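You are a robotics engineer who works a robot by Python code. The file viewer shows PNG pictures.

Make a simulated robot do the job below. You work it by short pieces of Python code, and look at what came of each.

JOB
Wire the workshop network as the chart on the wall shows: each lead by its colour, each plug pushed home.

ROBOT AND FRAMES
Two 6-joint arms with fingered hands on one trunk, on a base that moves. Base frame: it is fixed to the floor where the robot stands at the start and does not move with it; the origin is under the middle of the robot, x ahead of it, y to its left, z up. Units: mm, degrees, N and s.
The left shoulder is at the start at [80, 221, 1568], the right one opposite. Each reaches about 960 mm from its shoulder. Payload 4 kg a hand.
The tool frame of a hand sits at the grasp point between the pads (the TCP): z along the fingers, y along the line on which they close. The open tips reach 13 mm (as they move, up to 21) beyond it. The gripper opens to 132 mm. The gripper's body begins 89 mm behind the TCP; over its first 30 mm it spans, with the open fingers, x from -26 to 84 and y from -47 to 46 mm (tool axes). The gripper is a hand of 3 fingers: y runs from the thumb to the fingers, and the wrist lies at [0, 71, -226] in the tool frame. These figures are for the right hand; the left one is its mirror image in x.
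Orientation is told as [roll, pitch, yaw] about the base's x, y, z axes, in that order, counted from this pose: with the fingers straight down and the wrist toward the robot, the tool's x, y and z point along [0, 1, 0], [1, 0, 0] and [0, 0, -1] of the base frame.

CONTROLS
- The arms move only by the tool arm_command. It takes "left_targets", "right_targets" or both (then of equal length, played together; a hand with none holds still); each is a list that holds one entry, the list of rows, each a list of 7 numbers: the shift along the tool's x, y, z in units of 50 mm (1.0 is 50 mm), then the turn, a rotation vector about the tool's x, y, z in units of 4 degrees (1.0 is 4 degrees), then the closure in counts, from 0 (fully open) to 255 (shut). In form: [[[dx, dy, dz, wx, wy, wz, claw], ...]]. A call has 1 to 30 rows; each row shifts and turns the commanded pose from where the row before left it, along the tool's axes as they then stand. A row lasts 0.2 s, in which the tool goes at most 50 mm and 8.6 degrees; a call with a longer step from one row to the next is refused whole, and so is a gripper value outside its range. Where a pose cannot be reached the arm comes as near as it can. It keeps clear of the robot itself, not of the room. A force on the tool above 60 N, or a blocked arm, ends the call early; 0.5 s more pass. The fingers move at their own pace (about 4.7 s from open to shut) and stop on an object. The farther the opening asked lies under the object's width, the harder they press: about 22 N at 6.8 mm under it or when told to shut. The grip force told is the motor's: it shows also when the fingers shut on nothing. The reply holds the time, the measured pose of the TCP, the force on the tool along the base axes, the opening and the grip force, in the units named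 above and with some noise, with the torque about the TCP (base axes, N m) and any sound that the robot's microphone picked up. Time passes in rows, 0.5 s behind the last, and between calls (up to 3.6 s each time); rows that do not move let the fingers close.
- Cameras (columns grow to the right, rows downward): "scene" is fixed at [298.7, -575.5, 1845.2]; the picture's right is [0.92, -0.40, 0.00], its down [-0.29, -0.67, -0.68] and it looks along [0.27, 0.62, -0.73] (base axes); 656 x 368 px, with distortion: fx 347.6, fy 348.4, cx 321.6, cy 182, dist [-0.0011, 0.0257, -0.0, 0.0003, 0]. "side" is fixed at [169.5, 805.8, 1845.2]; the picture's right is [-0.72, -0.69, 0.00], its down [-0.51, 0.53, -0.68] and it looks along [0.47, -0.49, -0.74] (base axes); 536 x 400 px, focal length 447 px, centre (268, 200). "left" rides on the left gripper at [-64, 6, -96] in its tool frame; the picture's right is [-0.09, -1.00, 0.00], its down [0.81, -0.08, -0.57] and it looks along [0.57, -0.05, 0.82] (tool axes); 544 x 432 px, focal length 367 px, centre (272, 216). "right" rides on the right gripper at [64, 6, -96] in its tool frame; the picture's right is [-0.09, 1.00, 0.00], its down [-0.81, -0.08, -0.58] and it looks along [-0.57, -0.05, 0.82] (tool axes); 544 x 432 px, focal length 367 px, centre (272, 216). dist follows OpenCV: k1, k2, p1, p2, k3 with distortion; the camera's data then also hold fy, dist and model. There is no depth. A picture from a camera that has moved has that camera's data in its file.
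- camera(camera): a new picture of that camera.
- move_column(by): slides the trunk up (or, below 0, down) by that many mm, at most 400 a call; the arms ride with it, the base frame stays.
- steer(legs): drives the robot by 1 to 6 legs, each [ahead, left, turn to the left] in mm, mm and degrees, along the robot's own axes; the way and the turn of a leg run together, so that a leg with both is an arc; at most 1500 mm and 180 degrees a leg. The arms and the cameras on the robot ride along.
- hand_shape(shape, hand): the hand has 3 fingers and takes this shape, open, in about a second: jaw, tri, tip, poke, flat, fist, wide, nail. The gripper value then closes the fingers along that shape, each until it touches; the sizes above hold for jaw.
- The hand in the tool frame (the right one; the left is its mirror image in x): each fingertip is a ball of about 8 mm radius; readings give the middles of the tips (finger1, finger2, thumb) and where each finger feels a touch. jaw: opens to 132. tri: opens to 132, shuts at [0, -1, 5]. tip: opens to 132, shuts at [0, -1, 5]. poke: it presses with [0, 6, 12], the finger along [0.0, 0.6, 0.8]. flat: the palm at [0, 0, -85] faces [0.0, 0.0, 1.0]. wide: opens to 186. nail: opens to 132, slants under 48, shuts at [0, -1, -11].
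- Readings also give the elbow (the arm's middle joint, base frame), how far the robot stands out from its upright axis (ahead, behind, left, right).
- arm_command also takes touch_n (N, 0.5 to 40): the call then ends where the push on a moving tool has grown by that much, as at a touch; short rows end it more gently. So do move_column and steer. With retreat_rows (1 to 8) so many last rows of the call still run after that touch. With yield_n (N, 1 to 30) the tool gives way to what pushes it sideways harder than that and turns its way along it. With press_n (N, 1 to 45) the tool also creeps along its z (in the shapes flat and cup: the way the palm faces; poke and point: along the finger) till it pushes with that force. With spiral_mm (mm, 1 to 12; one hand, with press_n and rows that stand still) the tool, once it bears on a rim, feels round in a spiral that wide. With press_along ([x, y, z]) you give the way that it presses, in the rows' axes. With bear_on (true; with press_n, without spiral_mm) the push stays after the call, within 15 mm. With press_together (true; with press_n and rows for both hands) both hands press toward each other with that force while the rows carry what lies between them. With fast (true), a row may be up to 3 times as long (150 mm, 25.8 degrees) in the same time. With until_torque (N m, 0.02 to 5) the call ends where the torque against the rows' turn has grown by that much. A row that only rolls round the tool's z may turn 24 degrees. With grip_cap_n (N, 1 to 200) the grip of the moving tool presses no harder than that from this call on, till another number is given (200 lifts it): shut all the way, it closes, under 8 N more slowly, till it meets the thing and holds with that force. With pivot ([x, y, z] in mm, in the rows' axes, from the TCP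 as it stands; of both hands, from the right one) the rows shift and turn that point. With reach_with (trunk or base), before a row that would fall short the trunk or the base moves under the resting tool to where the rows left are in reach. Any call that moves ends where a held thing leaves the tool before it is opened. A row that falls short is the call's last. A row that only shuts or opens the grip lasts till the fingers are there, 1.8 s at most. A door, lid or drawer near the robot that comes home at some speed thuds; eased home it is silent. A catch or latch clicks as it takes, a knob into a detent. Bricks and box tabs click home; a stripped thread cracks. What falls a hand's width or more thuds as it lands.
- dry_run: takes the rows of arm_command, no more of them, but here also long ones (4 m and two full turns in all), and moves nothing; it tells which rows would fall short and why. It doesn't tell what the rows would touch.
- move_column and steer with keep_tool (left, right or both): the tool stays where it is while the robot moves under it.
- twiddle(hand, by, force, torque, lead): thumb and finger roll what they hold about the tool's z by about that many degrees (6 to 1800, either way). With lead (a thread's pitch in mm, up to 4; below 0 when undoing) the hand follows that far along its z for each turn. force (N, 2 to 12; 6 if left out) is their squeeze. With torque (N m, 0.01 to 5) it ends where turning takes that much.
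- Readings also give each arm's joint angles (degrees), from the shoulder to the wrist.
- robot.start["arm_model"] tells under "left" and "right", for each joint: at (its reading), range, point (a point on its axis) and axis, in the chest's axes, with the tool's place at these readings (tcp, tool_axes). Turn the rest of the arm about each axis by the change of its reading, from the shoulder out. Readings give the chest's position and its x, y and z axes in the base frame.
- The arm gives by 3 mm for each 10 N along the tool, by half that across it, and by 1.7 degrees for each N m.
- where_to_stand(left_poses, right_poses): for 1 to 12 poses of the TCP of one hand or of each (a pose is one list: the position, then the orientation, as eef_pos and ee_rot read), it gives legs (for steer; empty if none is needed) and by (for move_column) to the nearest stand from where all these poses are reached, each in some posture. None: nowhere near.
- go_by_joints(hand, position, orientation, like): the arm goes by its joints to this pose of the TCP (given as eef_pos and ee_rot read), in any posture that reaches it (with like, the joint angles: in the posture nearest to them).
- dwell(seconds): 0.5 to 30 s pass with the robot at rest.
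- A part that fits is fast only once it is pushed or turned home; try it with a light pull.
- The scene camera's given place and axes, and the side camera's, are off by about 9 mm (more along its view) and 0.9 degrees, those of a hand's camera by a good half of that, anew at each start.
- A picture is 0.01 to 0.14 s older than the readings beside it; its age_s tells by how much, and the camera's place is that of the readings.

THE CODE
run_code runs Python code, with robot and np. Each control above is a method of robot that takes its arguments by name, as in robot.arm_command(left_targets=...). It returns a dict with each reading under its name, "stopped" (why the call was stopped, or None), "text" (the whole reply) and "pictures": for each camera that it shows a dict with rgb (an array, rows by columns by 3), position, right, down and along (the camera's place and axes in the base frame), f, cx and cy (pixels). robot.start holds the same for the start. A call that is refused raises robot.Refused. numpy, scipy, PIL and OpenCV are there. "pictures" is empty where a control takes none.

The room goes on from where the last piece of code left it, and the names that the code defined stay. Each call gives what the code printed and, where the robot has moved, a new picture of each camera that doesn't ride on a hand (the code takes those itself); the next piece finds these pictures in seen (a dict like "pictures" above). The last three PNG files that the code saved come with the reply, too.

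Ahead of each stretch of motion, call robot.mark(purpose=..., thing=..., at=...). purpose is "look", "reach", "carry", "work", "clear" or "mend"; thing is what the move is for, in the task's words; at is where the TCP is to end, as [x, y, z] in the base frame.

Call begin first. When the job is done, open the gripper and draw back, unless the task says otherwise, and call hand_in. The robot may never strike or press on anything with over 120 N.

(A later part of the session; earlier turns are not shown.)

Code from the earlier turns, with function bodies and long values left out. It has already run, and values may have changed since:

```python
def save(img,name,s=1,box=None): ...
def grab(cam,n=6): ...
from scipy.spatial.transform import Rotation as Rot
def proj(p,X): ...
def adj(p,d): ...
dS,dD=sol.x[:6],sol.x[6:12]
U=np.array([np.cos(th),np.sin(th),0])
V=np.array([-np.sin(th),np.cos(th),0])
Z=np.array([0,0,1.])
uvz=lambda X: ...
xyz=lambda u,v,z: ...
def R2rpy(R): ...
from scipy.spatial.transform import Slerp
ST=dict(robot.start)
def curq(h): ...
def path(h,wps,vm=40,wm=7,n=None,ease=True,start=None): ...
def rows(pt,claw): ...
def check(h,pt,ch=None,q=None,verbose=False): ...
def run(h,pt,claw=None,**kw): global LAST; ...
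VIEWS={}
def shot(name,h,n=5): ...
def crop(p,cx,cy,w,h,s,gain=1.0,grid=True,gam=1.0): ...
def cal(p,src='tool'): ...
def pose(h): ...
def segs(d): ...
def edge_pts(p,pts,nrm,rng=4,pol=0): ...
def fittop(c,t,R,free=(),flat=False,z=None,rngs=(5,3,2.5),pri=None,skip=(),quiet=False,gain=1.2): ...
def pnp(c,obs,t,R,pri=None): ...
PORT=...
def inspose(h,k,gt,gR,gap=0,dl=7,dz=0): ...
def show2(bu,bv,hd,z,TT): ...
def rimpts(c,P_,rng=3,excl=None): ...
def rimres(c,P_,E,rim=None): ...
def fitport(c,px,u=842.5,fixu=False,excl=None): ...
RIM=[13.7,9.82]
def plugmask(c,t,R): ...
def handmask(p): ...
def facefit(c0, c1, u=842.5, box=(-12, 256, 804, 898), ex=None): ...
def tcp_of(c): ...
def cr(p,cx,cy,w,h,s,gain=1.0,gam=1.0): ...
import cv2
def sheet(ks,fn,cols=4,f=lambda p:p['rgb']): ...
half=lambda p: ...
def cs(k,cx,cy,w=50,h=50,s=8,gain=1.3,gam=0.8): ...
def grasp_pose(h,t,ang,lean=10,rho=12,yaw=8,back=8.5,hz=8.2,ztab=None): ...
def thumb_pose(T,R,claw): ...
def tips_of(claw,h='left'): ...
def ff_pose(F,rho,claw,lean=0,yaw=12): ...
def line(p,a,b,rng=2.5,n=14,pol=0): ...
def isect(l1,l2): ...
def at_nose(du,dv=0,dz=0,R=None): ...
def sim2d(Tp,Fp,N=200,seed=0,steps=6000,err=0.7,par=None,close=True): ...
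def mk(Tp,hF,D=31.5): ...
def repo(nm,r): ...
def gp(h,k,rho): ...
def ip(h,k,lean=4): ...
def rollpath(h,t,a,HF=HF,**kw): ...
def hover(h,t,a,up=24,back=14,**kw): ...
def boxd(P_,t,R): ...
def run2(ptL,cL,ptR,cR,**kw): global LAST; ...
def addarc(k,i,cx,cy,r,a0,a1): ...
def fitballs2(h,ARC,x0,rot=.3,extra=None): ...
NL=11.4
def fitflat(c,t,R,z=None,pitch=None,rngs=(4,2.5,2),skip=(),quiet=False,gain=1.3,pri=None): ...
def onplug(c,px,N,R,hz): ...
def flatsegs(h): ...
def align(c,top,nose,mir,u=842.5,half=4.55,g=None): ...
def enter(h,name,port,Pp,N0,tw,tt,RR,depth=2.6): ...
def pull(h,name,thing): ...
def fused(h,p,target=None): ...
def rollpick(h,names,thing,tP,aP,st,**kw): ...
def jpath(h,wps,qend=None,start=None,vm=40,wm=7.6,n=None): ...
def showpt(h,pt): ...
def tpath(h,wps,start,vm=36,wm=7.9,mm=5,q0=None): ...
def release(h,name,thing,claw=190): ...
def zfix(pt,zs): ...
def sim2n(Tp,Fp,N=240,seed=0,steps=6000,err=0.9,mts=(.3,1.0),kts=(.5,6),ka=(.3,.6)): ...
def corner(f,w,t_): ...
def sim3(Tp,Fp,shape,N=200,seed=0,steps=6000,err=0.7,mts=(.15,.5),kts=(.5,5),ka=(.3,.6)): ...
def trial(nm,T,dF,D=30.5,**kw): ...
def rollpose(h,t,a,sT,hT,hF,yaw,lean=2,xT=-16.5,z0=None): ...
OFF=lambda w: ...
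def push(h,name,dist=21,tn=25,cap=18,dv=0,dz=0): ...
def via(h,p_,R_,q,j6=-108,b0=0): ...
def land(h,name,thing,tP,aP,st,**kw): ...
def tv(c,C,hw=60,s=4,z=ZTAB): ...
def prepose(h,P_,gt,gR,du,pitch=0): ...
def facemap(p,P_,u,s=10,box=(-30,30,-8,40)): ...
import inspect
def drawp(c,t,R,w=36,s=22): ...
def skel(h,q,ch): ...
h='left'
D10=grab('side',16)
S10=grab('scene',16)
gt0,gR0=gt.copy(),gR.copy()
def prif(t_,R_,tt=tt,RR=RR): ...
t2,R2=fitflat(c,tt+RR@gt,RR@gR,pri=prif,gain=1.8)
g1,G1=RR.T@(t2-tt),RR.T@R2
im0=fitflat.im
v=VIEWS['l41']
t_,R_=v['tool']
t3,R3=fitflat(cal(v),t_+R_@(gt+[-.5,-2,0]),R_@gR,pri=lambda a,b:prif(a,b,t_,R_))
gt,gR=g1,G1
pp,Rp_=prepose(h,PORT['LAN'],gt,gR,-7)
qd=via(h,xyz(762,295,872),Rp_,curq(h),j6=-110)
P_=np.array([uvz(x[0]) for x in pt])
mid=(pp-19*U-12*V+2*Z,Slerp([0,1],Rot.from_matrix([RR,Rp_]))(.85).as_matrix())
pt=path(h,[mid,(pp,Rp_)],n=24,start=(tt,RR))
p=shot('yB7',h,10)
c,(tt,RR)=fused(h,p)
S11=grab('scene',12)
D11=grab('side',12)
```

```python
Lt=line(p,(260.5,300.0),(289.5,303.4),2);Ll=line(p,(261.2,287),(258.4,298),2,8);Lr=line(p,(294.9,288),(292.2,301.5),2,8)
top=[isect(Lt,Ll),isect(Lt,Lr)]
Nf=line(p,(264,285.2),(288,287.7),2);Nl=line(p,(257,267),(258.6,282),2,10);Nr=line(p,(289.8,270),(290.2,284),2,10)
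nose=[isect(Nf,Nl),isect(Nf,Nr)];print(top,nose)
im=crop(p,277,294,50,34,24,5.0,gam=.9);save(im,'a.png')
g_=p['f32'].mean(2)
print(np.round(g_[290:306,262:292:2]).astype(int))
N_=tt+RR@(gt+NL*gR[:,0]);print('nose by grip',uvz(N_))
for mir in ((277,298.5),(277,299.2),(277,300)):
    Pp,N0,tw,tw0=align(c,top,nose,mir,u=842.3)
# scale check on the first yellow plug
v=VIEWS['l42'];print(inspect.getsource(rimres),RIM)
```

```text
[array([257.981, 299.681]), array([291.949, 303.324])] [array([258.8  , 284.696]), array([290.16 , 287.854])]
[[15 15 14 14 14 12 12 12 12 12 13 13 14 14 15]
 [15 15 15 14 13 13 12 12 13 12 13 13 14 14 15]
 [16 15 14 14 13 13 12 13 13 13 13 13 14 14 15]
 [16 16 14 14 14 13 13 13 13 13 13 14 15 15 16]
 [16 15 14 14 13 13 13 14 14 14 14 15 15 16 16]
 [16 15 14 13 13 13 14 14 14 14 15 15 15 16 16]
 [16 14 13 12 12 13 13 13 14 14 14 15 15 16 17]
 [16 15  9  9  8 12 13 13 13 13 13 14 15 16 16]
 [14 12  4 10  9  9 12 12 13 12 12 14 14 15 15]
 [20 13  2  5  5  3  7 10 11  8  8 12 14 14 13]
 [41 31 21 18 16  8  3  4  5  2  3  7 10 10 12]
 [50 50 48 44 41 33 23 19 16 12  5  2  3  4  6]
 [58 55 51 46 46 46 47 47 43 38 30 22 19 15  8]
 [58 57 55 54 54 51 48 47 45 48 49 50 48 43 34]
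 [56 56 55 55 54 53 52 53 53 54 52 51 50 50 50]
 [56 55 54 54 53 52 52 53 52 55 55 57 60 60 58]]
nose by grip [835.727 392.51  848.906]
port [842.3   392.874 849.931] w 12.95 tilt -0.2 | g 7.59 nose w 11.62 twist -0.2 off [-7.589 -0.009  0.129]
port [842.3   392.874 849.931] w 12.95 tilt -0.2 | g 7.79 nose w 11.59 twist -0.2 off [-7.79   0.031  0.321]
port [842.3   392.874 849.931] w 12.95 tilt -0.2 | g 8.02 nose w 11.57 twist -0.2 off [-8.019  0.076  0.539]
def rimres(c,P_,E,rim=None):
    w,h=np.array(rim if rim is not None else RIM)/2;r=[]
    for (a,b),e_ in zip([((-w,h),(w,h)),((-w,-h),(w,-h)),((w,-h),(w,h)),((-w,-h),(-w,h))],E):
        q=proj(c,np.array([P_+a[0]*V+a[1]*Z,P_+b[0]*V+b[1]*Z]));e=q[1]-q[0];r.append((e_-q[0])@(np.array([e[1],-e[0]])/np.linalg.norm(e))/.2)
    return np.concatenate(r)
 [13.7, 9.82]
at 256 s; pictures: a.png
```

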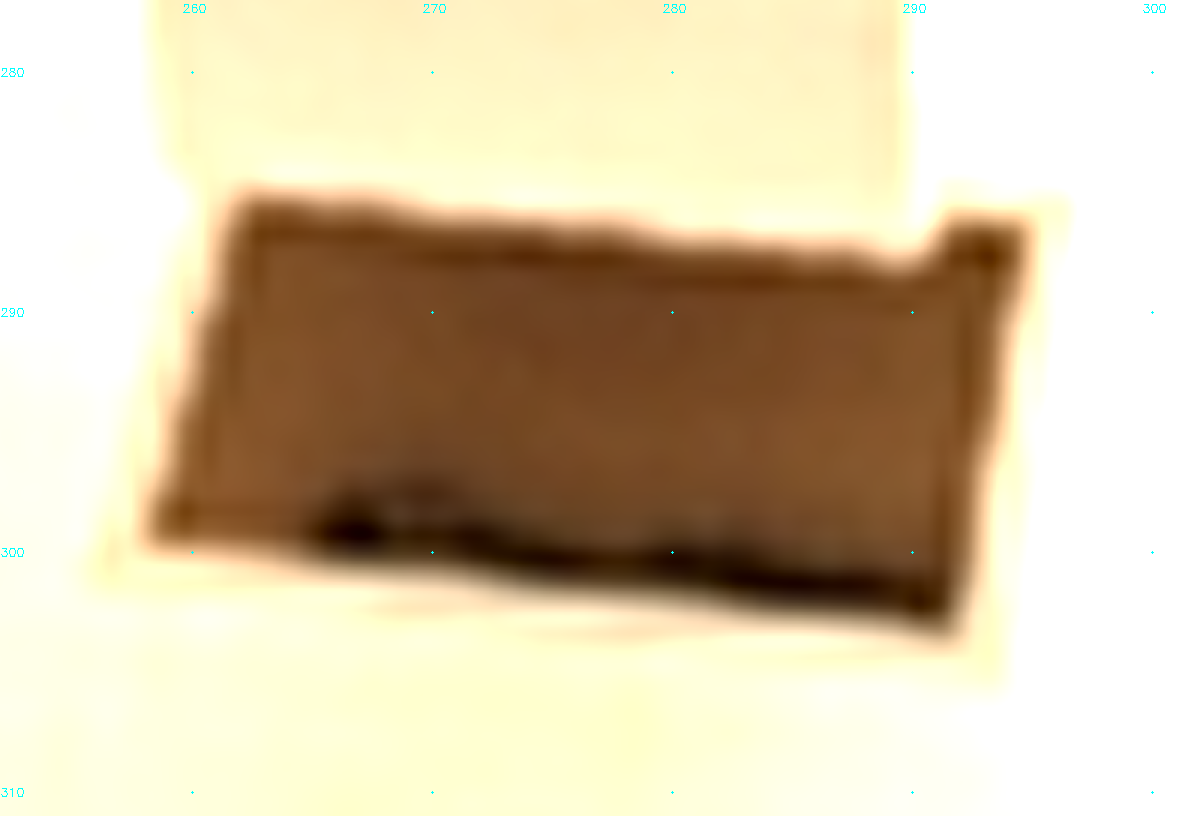

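```python
Pp,N0,tw,tw0=align(c,top,nose,(277,298.3),u=842.8)
gn=enter(h,'yB8','yellow plug into the router LAN port',Pp,N0,tw-tw0,tt,RR)
```

```text
port [842.8   392.783 849.491] w 13.01 tilt -0.2 | g 7.55 nose w 11.68 twist -0.2 off [-7.547 -0.024  0.053]
t 257.8 stopped None | uvz [813.279 393.244 856.832] read [811.714 394.051 857.   ] rpy [  0.862  -9.758 -81.539] F(uvz) [-2.169 -0.325 -0.9  ] w 10.7 g 16.2 tips [[-12.1, 13.8, 4.9], [11.0, 12.6, 5.3], [-0.6, -12.2, 3.5]] q [  15.1   25.1   94.1  -28.2 -104.1 -122.5]
    left_touch [[-10.9, 6.8, 5.8], [10.9, 8.4, 3.8], [1.0, -5.8, 4.6]]
nose edge [ 2.039 -1.192 -0.032]
at 258 s; pictures: scene, side, b.png
```

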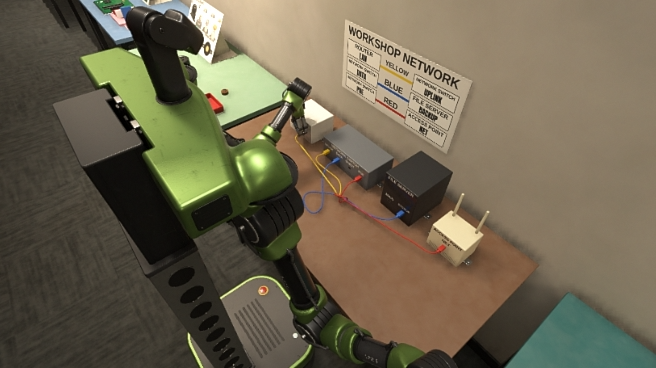

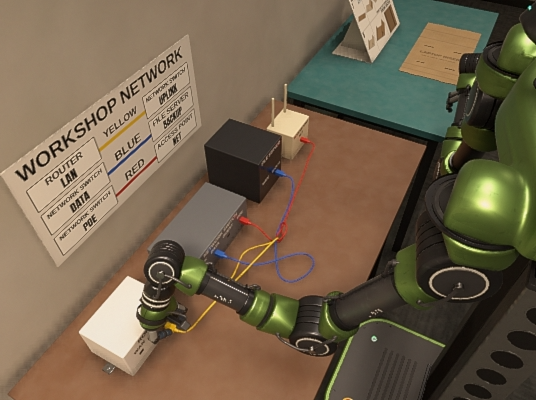

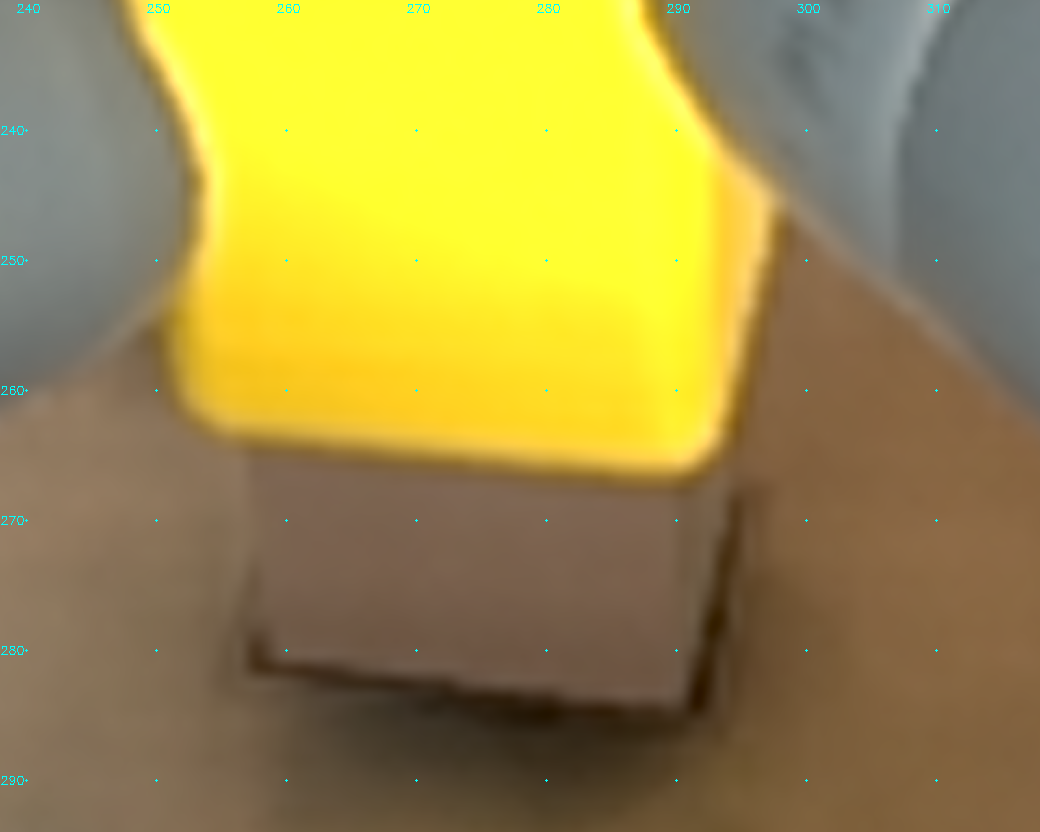

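```python
push(h,'yB9')
```

```text
t 260.1 stopped None | uvz [825.329 395.166 855.822] read [824.03  395.368 855.6  ] rpy [  0.068  -9.62  -81.426] F(uvz) [-25.697  -0.879   1.9  ] w 10.2 g 17.9 tips [[-12.1, 13.8, 4.9], [11.7, 14.6, 5.7], [0.3, -11.2, 3.6]] q [  14.6   27.5   89.7  -28.6 -103.2 -121.9]
    left_touch [[-8.9, 10.3, 5.6], [10.5, 9.0, 5.2], [0.8, -5.2, 4.0]]
    heard snap
nose edge [13.988  0.75  -1.466]
at 260 s; pictures: scene, side, b.png
```

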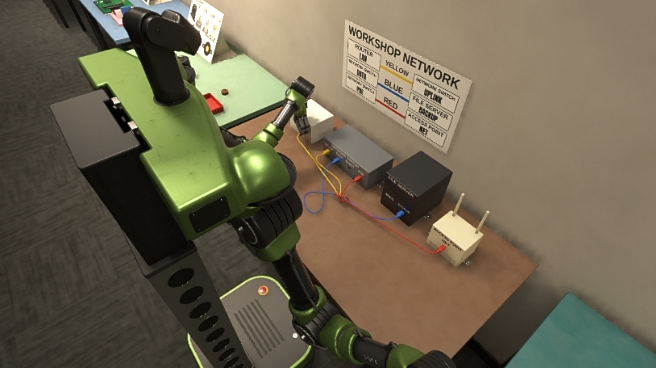

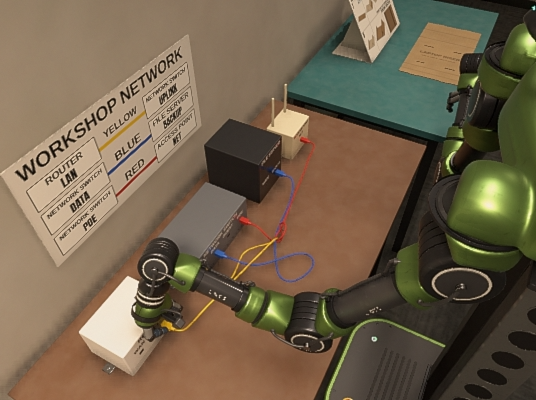

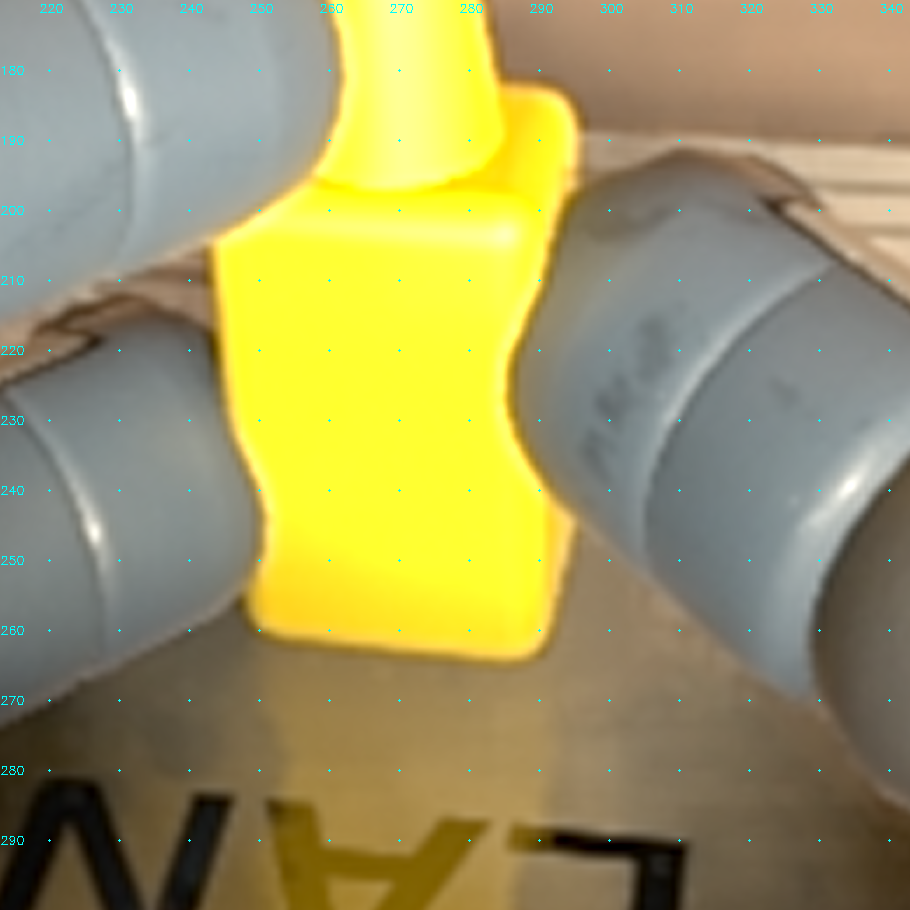

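```python
pull(h,'yB10','yellow plug in the router LAN port')
```

```text
t 261.0 stopped None | uvz [823.167 394.116 856.389] read [822.763 396.035 857.4  ] rpy [  0.952  -9.508 -81.567] F(uvz) [4.696 0.446 0.8  ] w 9.8 g 17.9 tips [[-12.0, 12.4, 4.3], [11.7, 14.6, 5.7], [0.3, -11.2, 3.6]] q [  14.9   26.1   92.4  -28.5 -103.4 -122.1]
    left_touch [[-10.9, 7.1, 6.1], [11.1, 7.9, 4.0], [1.3, -6.4, 3.5]]
at 261 s; pictures: scene, side, b.png
```

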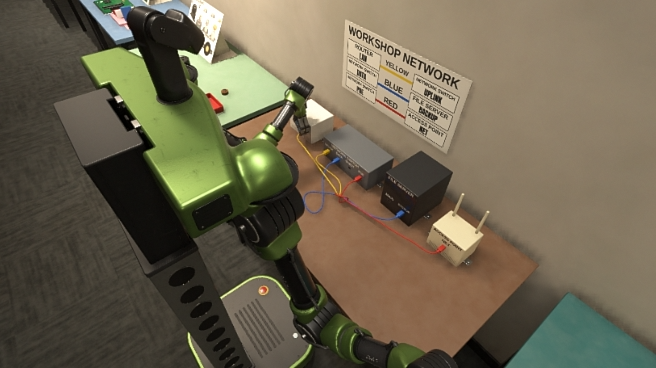

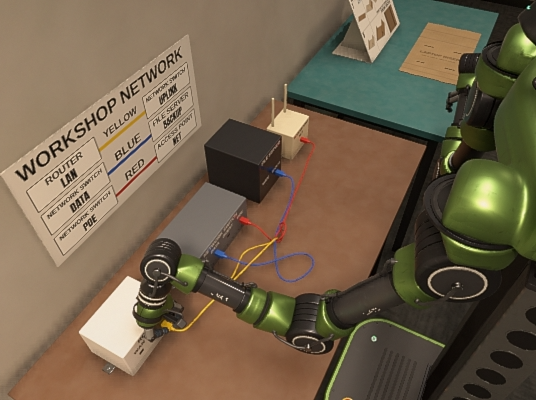

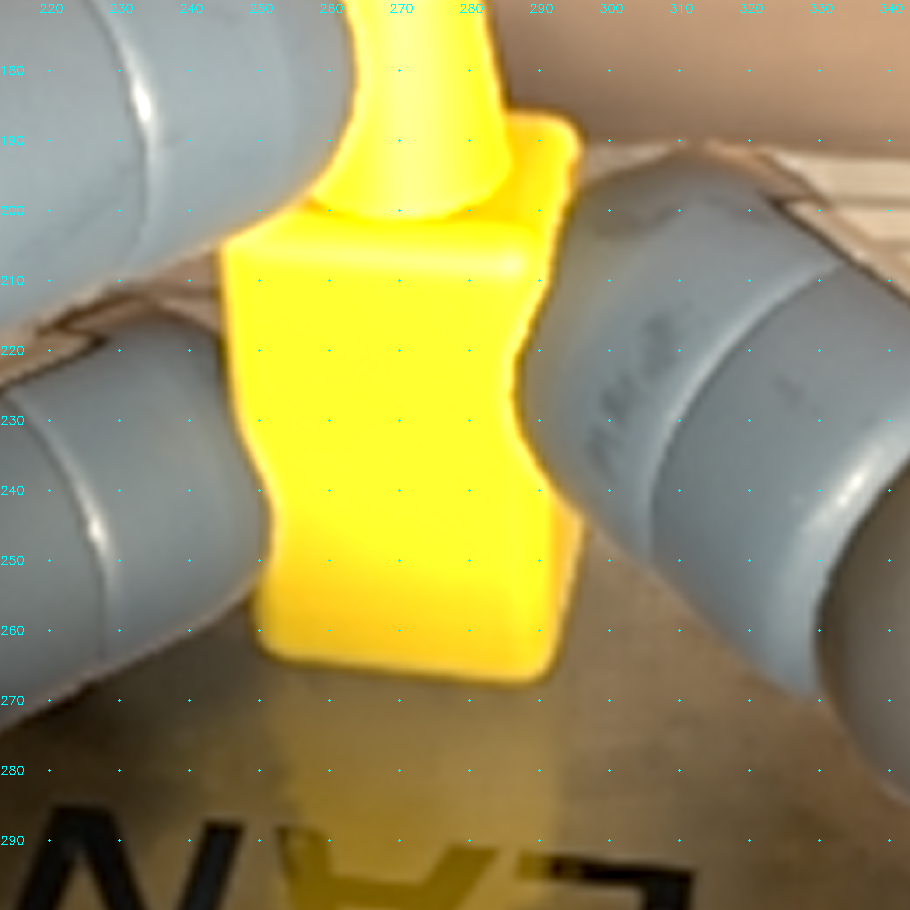

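```python
p0,R0=pose(h);p0=p0-.45*(np.array(ST[h+'_contact_force'])@U)*U
pre=[(p0,R0),(p0+1*U,R0),(p0-1*U+2*Z,R0),(p0-4*U+9*Z,R0)]
pj=jpath(h,[(p0-13*U+24*Z,R0),[22,22,106,-30,-110,-117],[40,24,108,-31,-110,-111]],start=pre[-1],vm=22)
pt=pre+pj[1:];cl=[195]*6+[0]*(len(pt)-7)
check(h,pt);showpt(h,pt)
ptR=[pose('right')]*len(pt)
print(robot.dry_run(left_targets=[rows(pt,cl)],right_targets=[rows(ptR,0)])['text'][:120])
```

```text
left rows 17 maxstep 21 min margin 5.0 err 0.0 end [  40.   24.  108.  -31. -110. -111.] max dq [2. 2. 4. 0. 2. 3.]
[821. 394. 856.] [  1. -10. -82.] low 37.0
[822. 394. 856.] [  1. -10. -82.] low 37.0
[820. 394. 858.] [  1. -10. -82.] low 39.0
[817. 394. 865.] [  1. -10. -82.] low 46.0
[813. 394. 872.] [  1. -10. -82.] low 52.0
[806. 396. 884.] [  1.  -9. -81.] low 65.0
[793. 409. 893.] [  4.  -9. -77.] low 73.0
[781. 426. 895.] [  6.  -9. -72.] low 76.0
[771. 444. 898.] [  8.  -9. -68.] low 79.0
[764. 463. 901.] [  9.  -9. -64.] low 82.0
[757. 482. 904.] [ 10.  -9. -61.] low 85.0
[748. 501. 907.] [ 11.  -9. -58.] low 88.0
[739. 519. 911.] [ 11.  -9. -55.] low 92.0
[730. 537. 914.] [ 12.  -9. -52.] low 95.0
[720. 555. 919.] [ 13.  -9. -50.] low 100.0
[710. 573. 924.] [ 14.  -8. -47.] low 105.0
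[703. 585. 928.] [ 14.  -8. -46.] low 109.0
[700. 591. 930.] [ 14.  -8. -45.] low 111.0
every row is in reach
left fingertips at the last pose, as now bent (base frame): [[514.0, 743.0, 923.0], [531.0, 758.0,
at 261 s; pictures: scene, side
```

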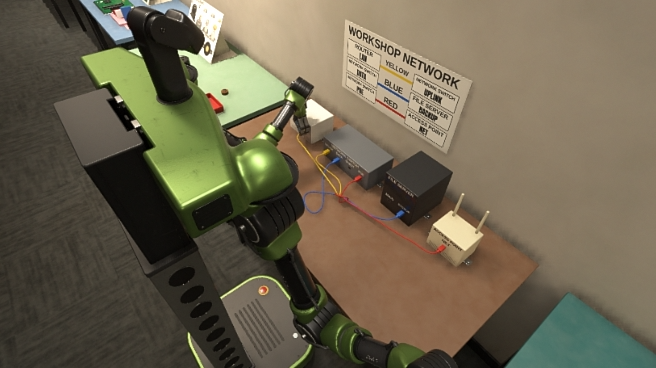

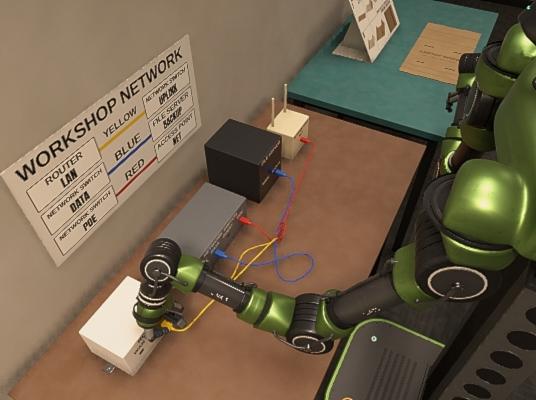

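```python
pt=pre[:2]+pre[1:]+pj[1:];cl=[195]*7+[0]*(len(pt)-8)
ptR=[pose('right')]*len(pt)
robot.mark(purpose='clear',thing='yellow plug in the router LAN port',at=pt[-1][0].tolist())
run2(pt,cl,ptR,cl)
S12=grab('scene',20);D12=grab('side',20)
save(crop(S12,380,185,220,180,6,1.15,grid=False),'a.png');save(crop(D12,170,215,340,370,3.6,1.15,grid=False),'b.png')
p=shot('end','left',6);save(p['rgb'],'c.png',1.6)
```

```text
t 265.1 stopped None | uvz [699.458 592.062 928.423] read [699.617 592.073 928.   ] rpy [ 14.004  -8.659 -44.837] F(uvz) [-0.123 -0.069 -0.1  ] w 131.4 g 0.1 tips [[-11.9, 74.6, 4.7], [11.8, 73.8, 5.3], [-0.5, -74.3, 4.1]] q [  40.3   24.2  107.8  -30.6 -110.2 -111.1]
t 265.1 stopped None | uvz [ 398.299 -714.84   916.157] read [ 398.374 -714.663  915.8  ] rpy [-23.74  -11.645  34.66 ] F(uvz) [-0.785  0.532 -0.4  ] w 131.1 g 0.0 tips [[11.6, 74.0, 5.0], [-12.4, 73.7, 4.6], [-0.2, -74.9, 4.1]] q [  78.7   15.7  116.4  -27.3 -105.8 -100.6]
at 265 s; pictures: scene, side, a.png, b.png, c.png
```

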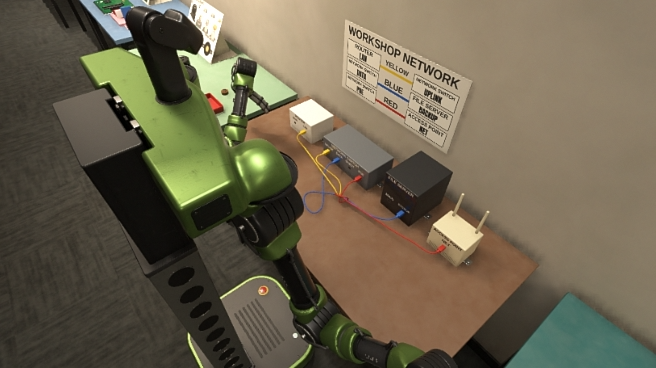

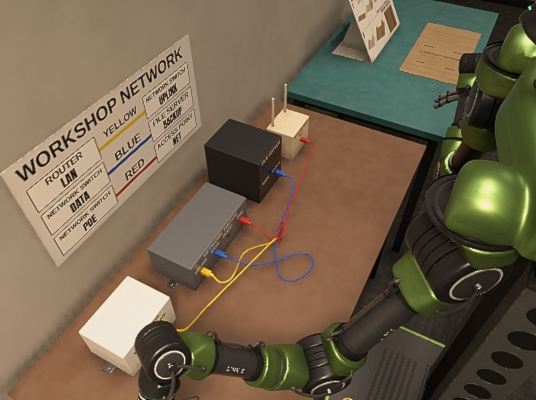

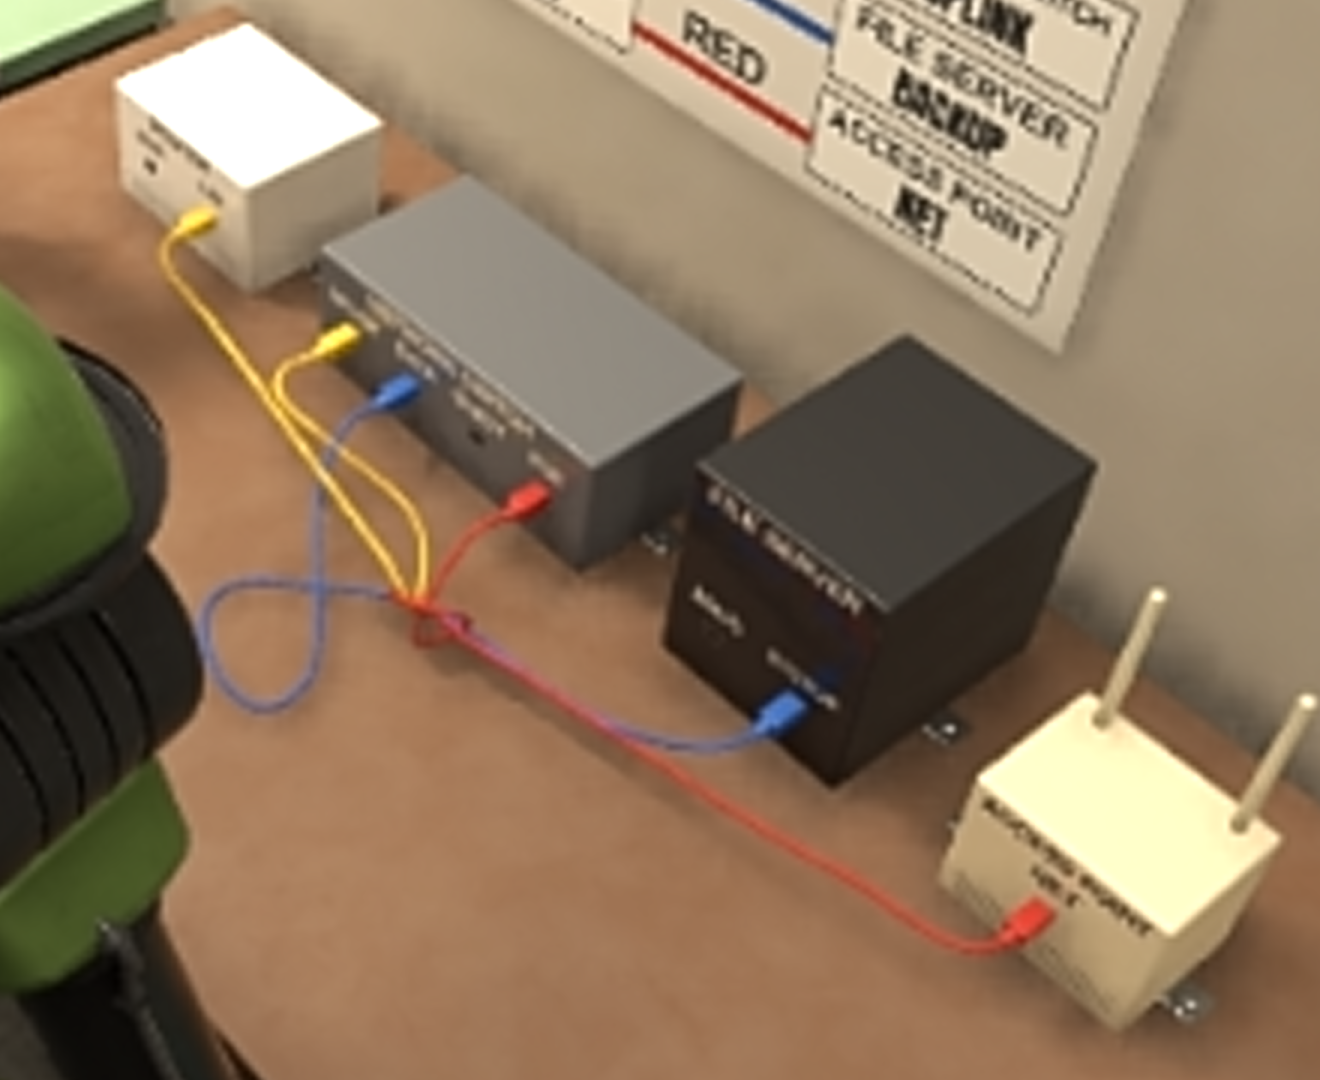

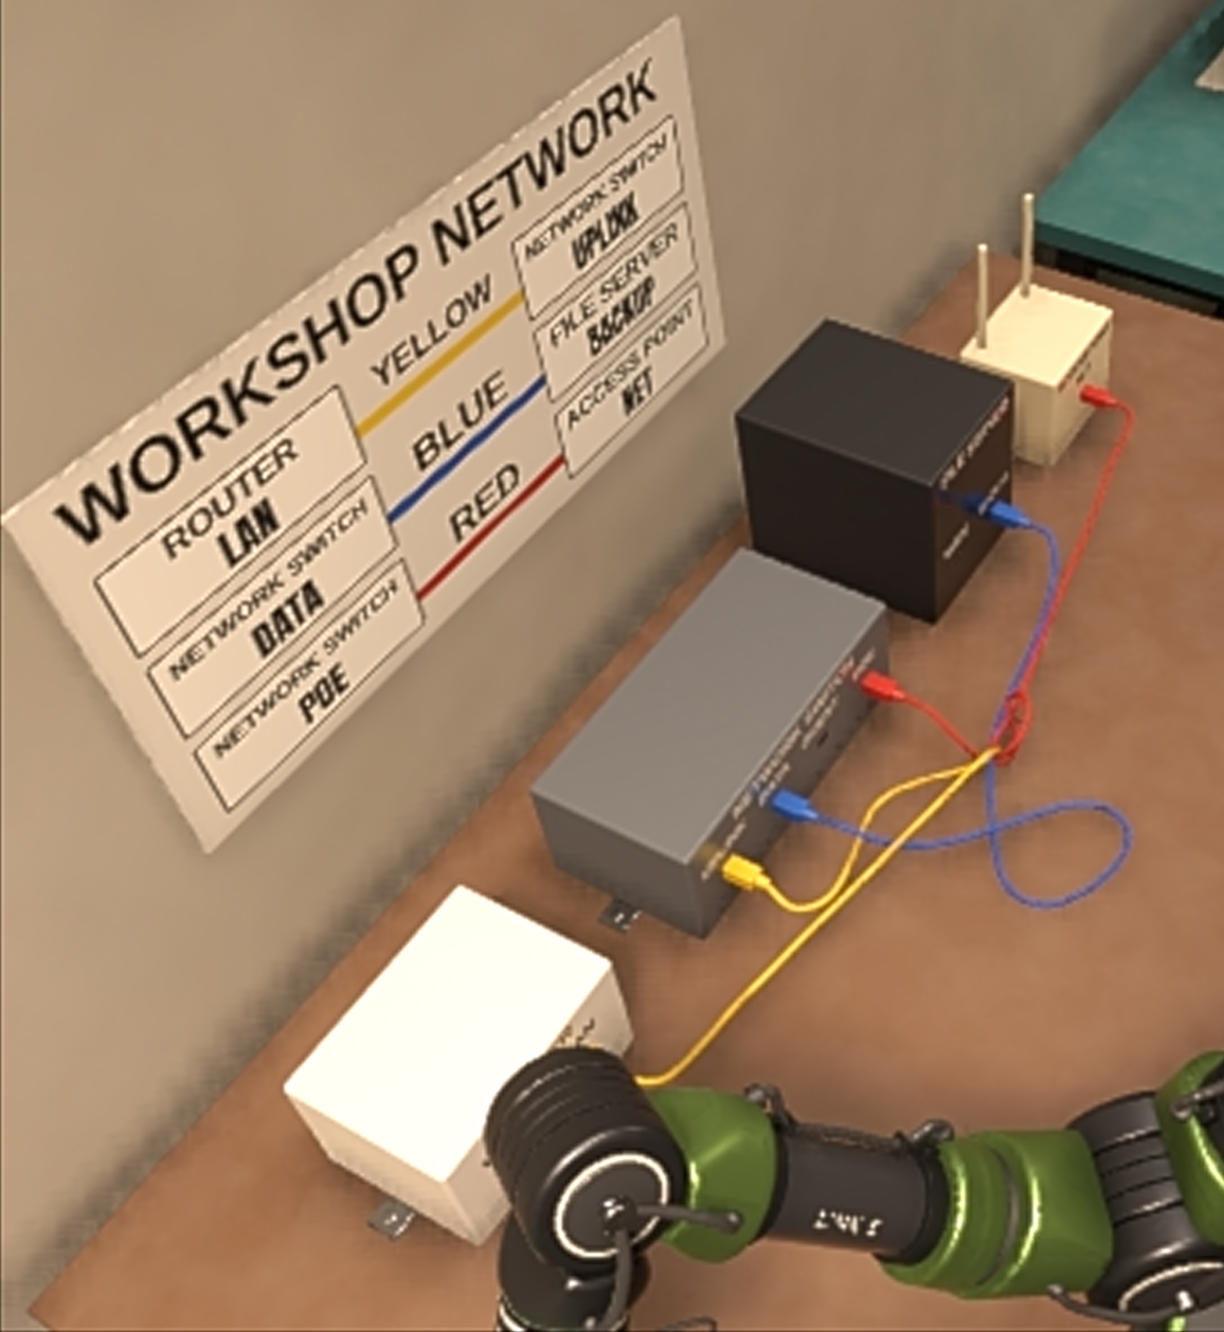

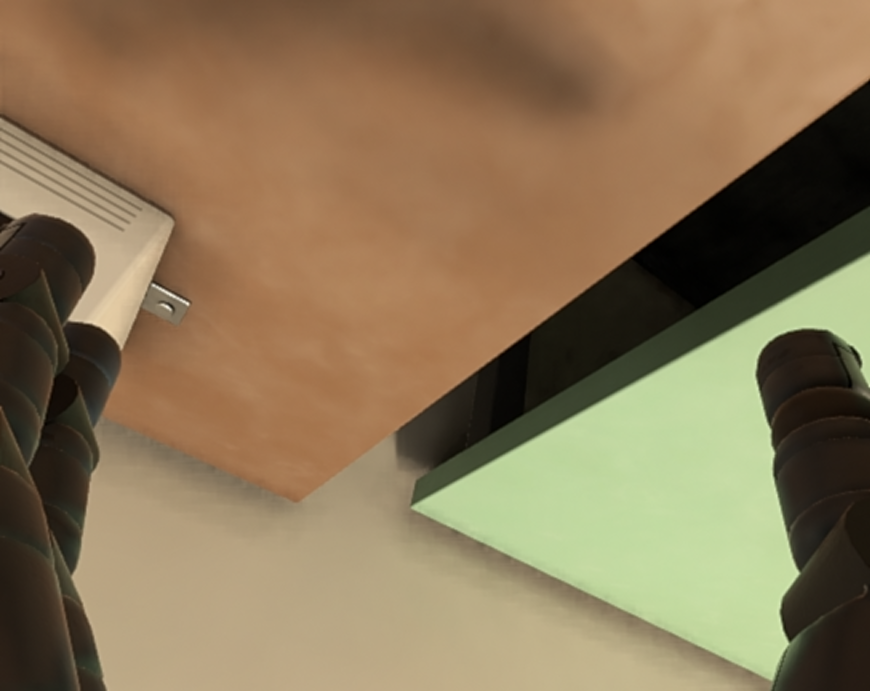

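```python
rowsI=[]
for A_,d_ in ((S10,dS),(S12,dS),(D10,dD),(D12,dD)):
    cc=adj(A_,d_);r_=[]
    for k in ('LAN','UPLINK','DATA','POE','BACKUP','NET'):
        q=proj(cc,PORT[k]-12*U);im=crop(A_,q[0],q[1],26,26,10,1.2);cv2.putText(im,k,(90,250),0,.6,(255,255,255),2);r_.append(im)
    rowsI.append(np.hstack(r_))
save(np.vstack(rowsI),'a.png')
s0=robot.start['pictures']
save(np.vstack([np.hstack([s0['scene']['rgb'],S12['rgb']]),np.pad(np.hstack([s0['side']['rgb'],D12['rgb']]),((0,0),(0,240),(0,0)))]),'b.png',1.3)
```

```text
at 265 s; pictures: a.png, b.png
```

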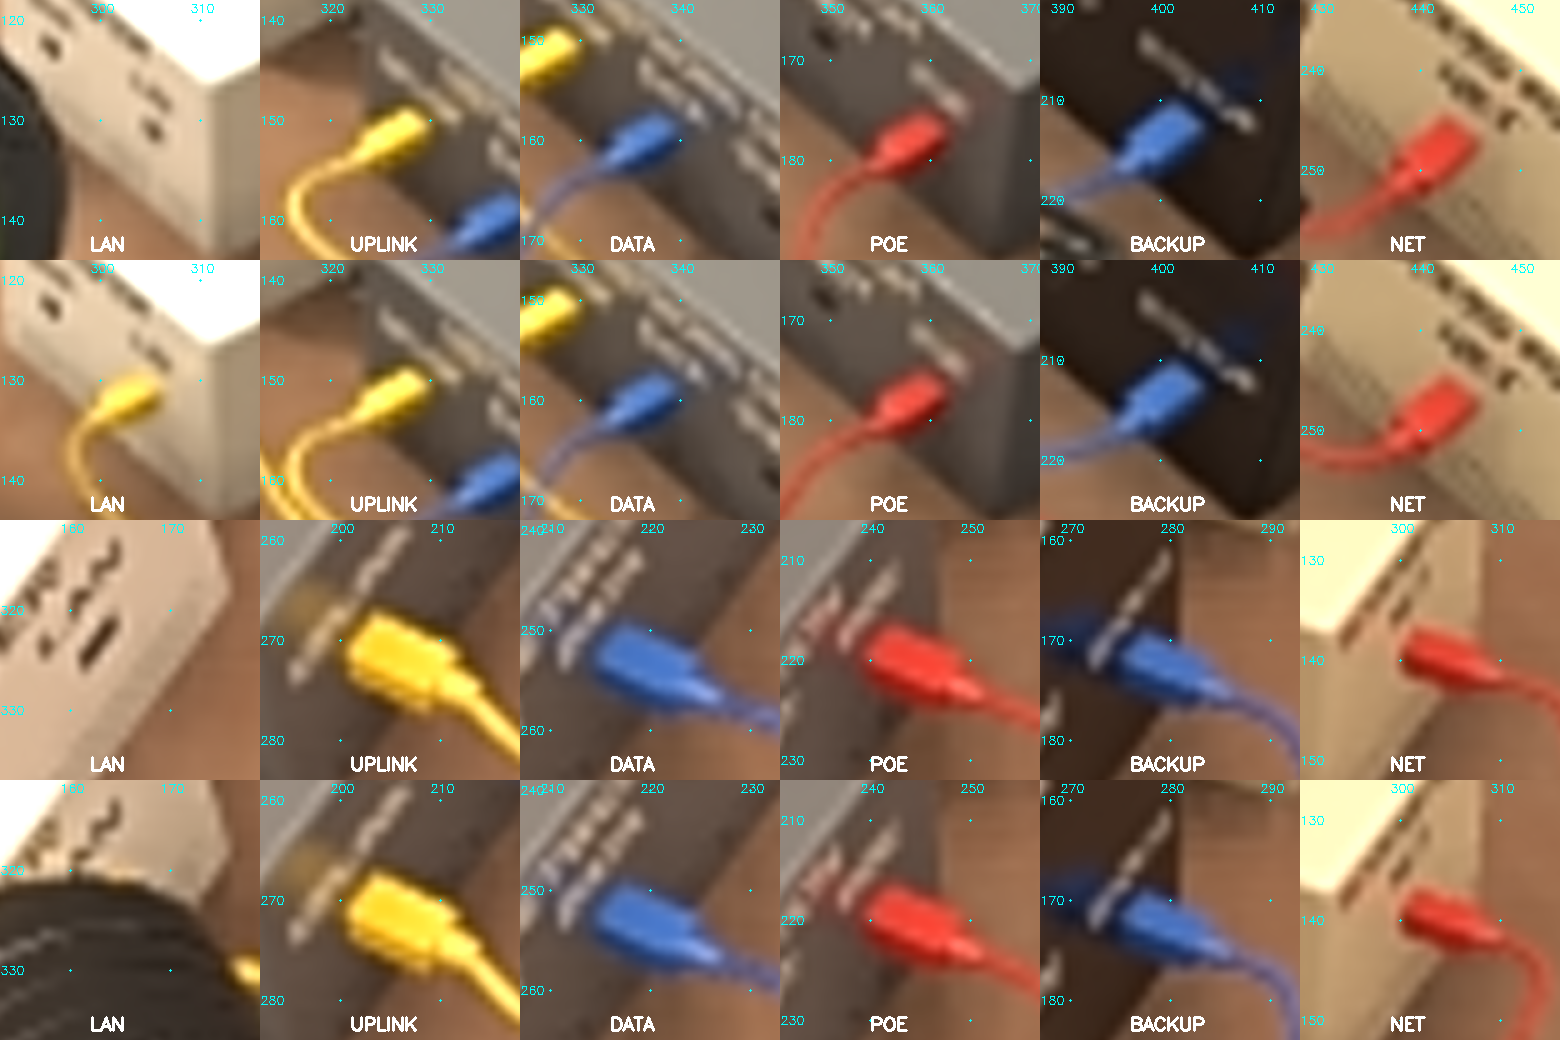

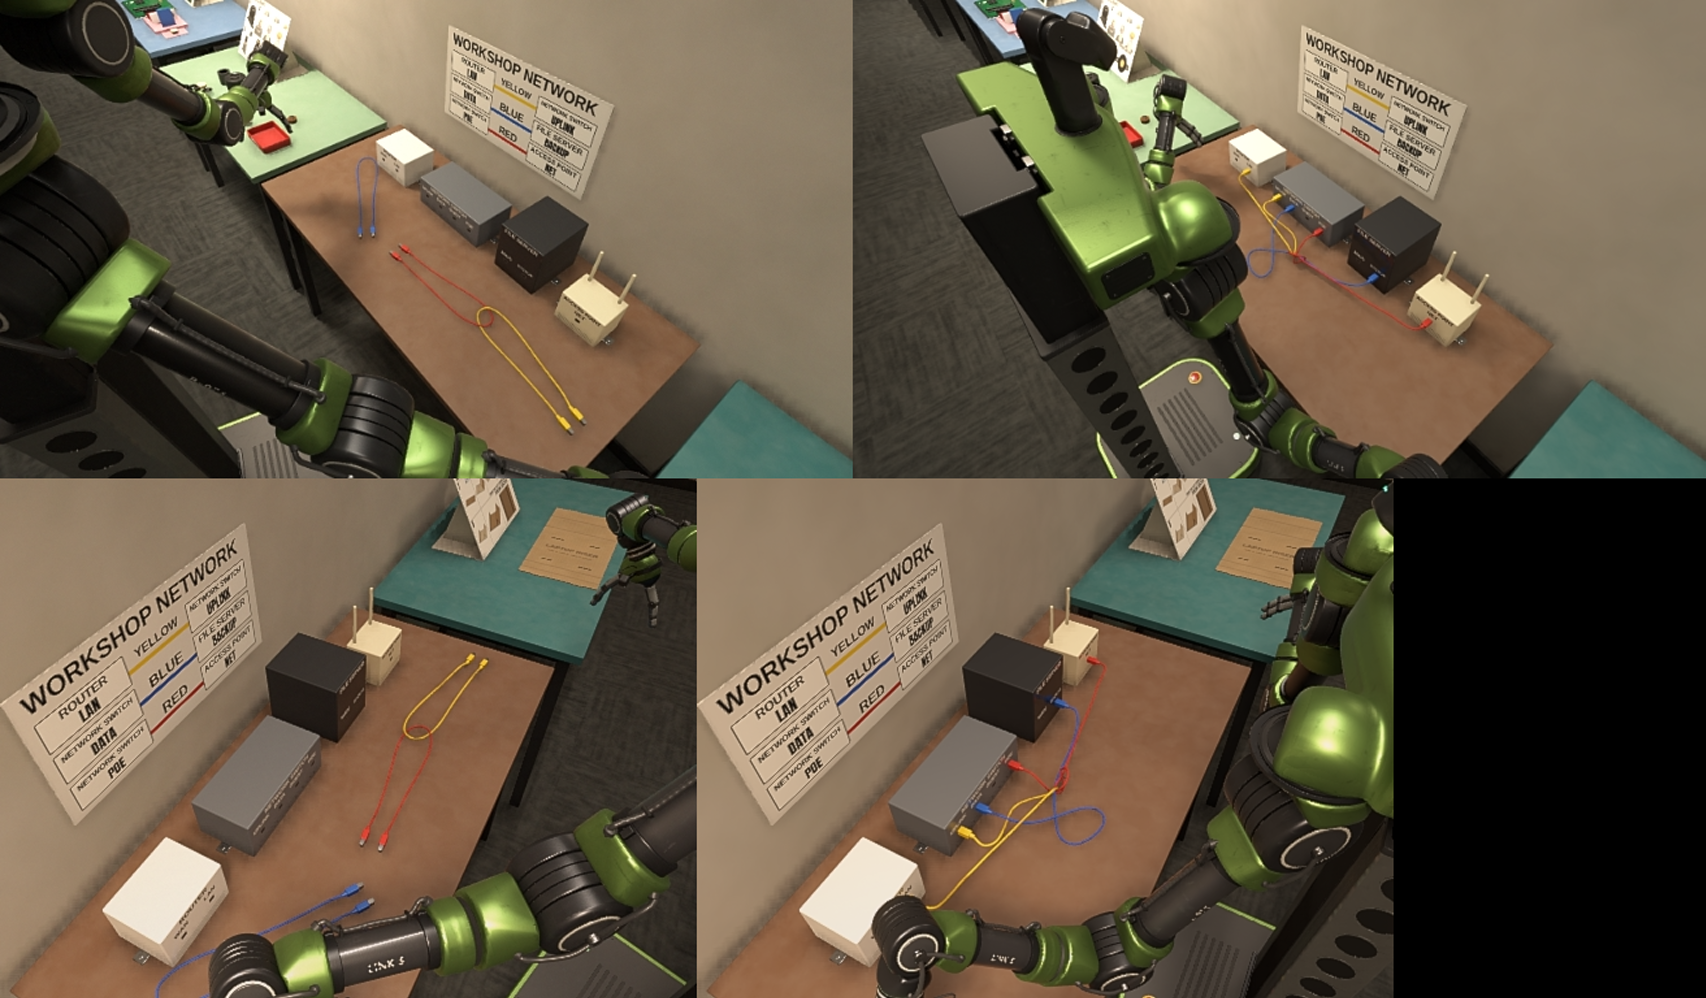

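Request:
hand_in()

```text
Handed in.
```

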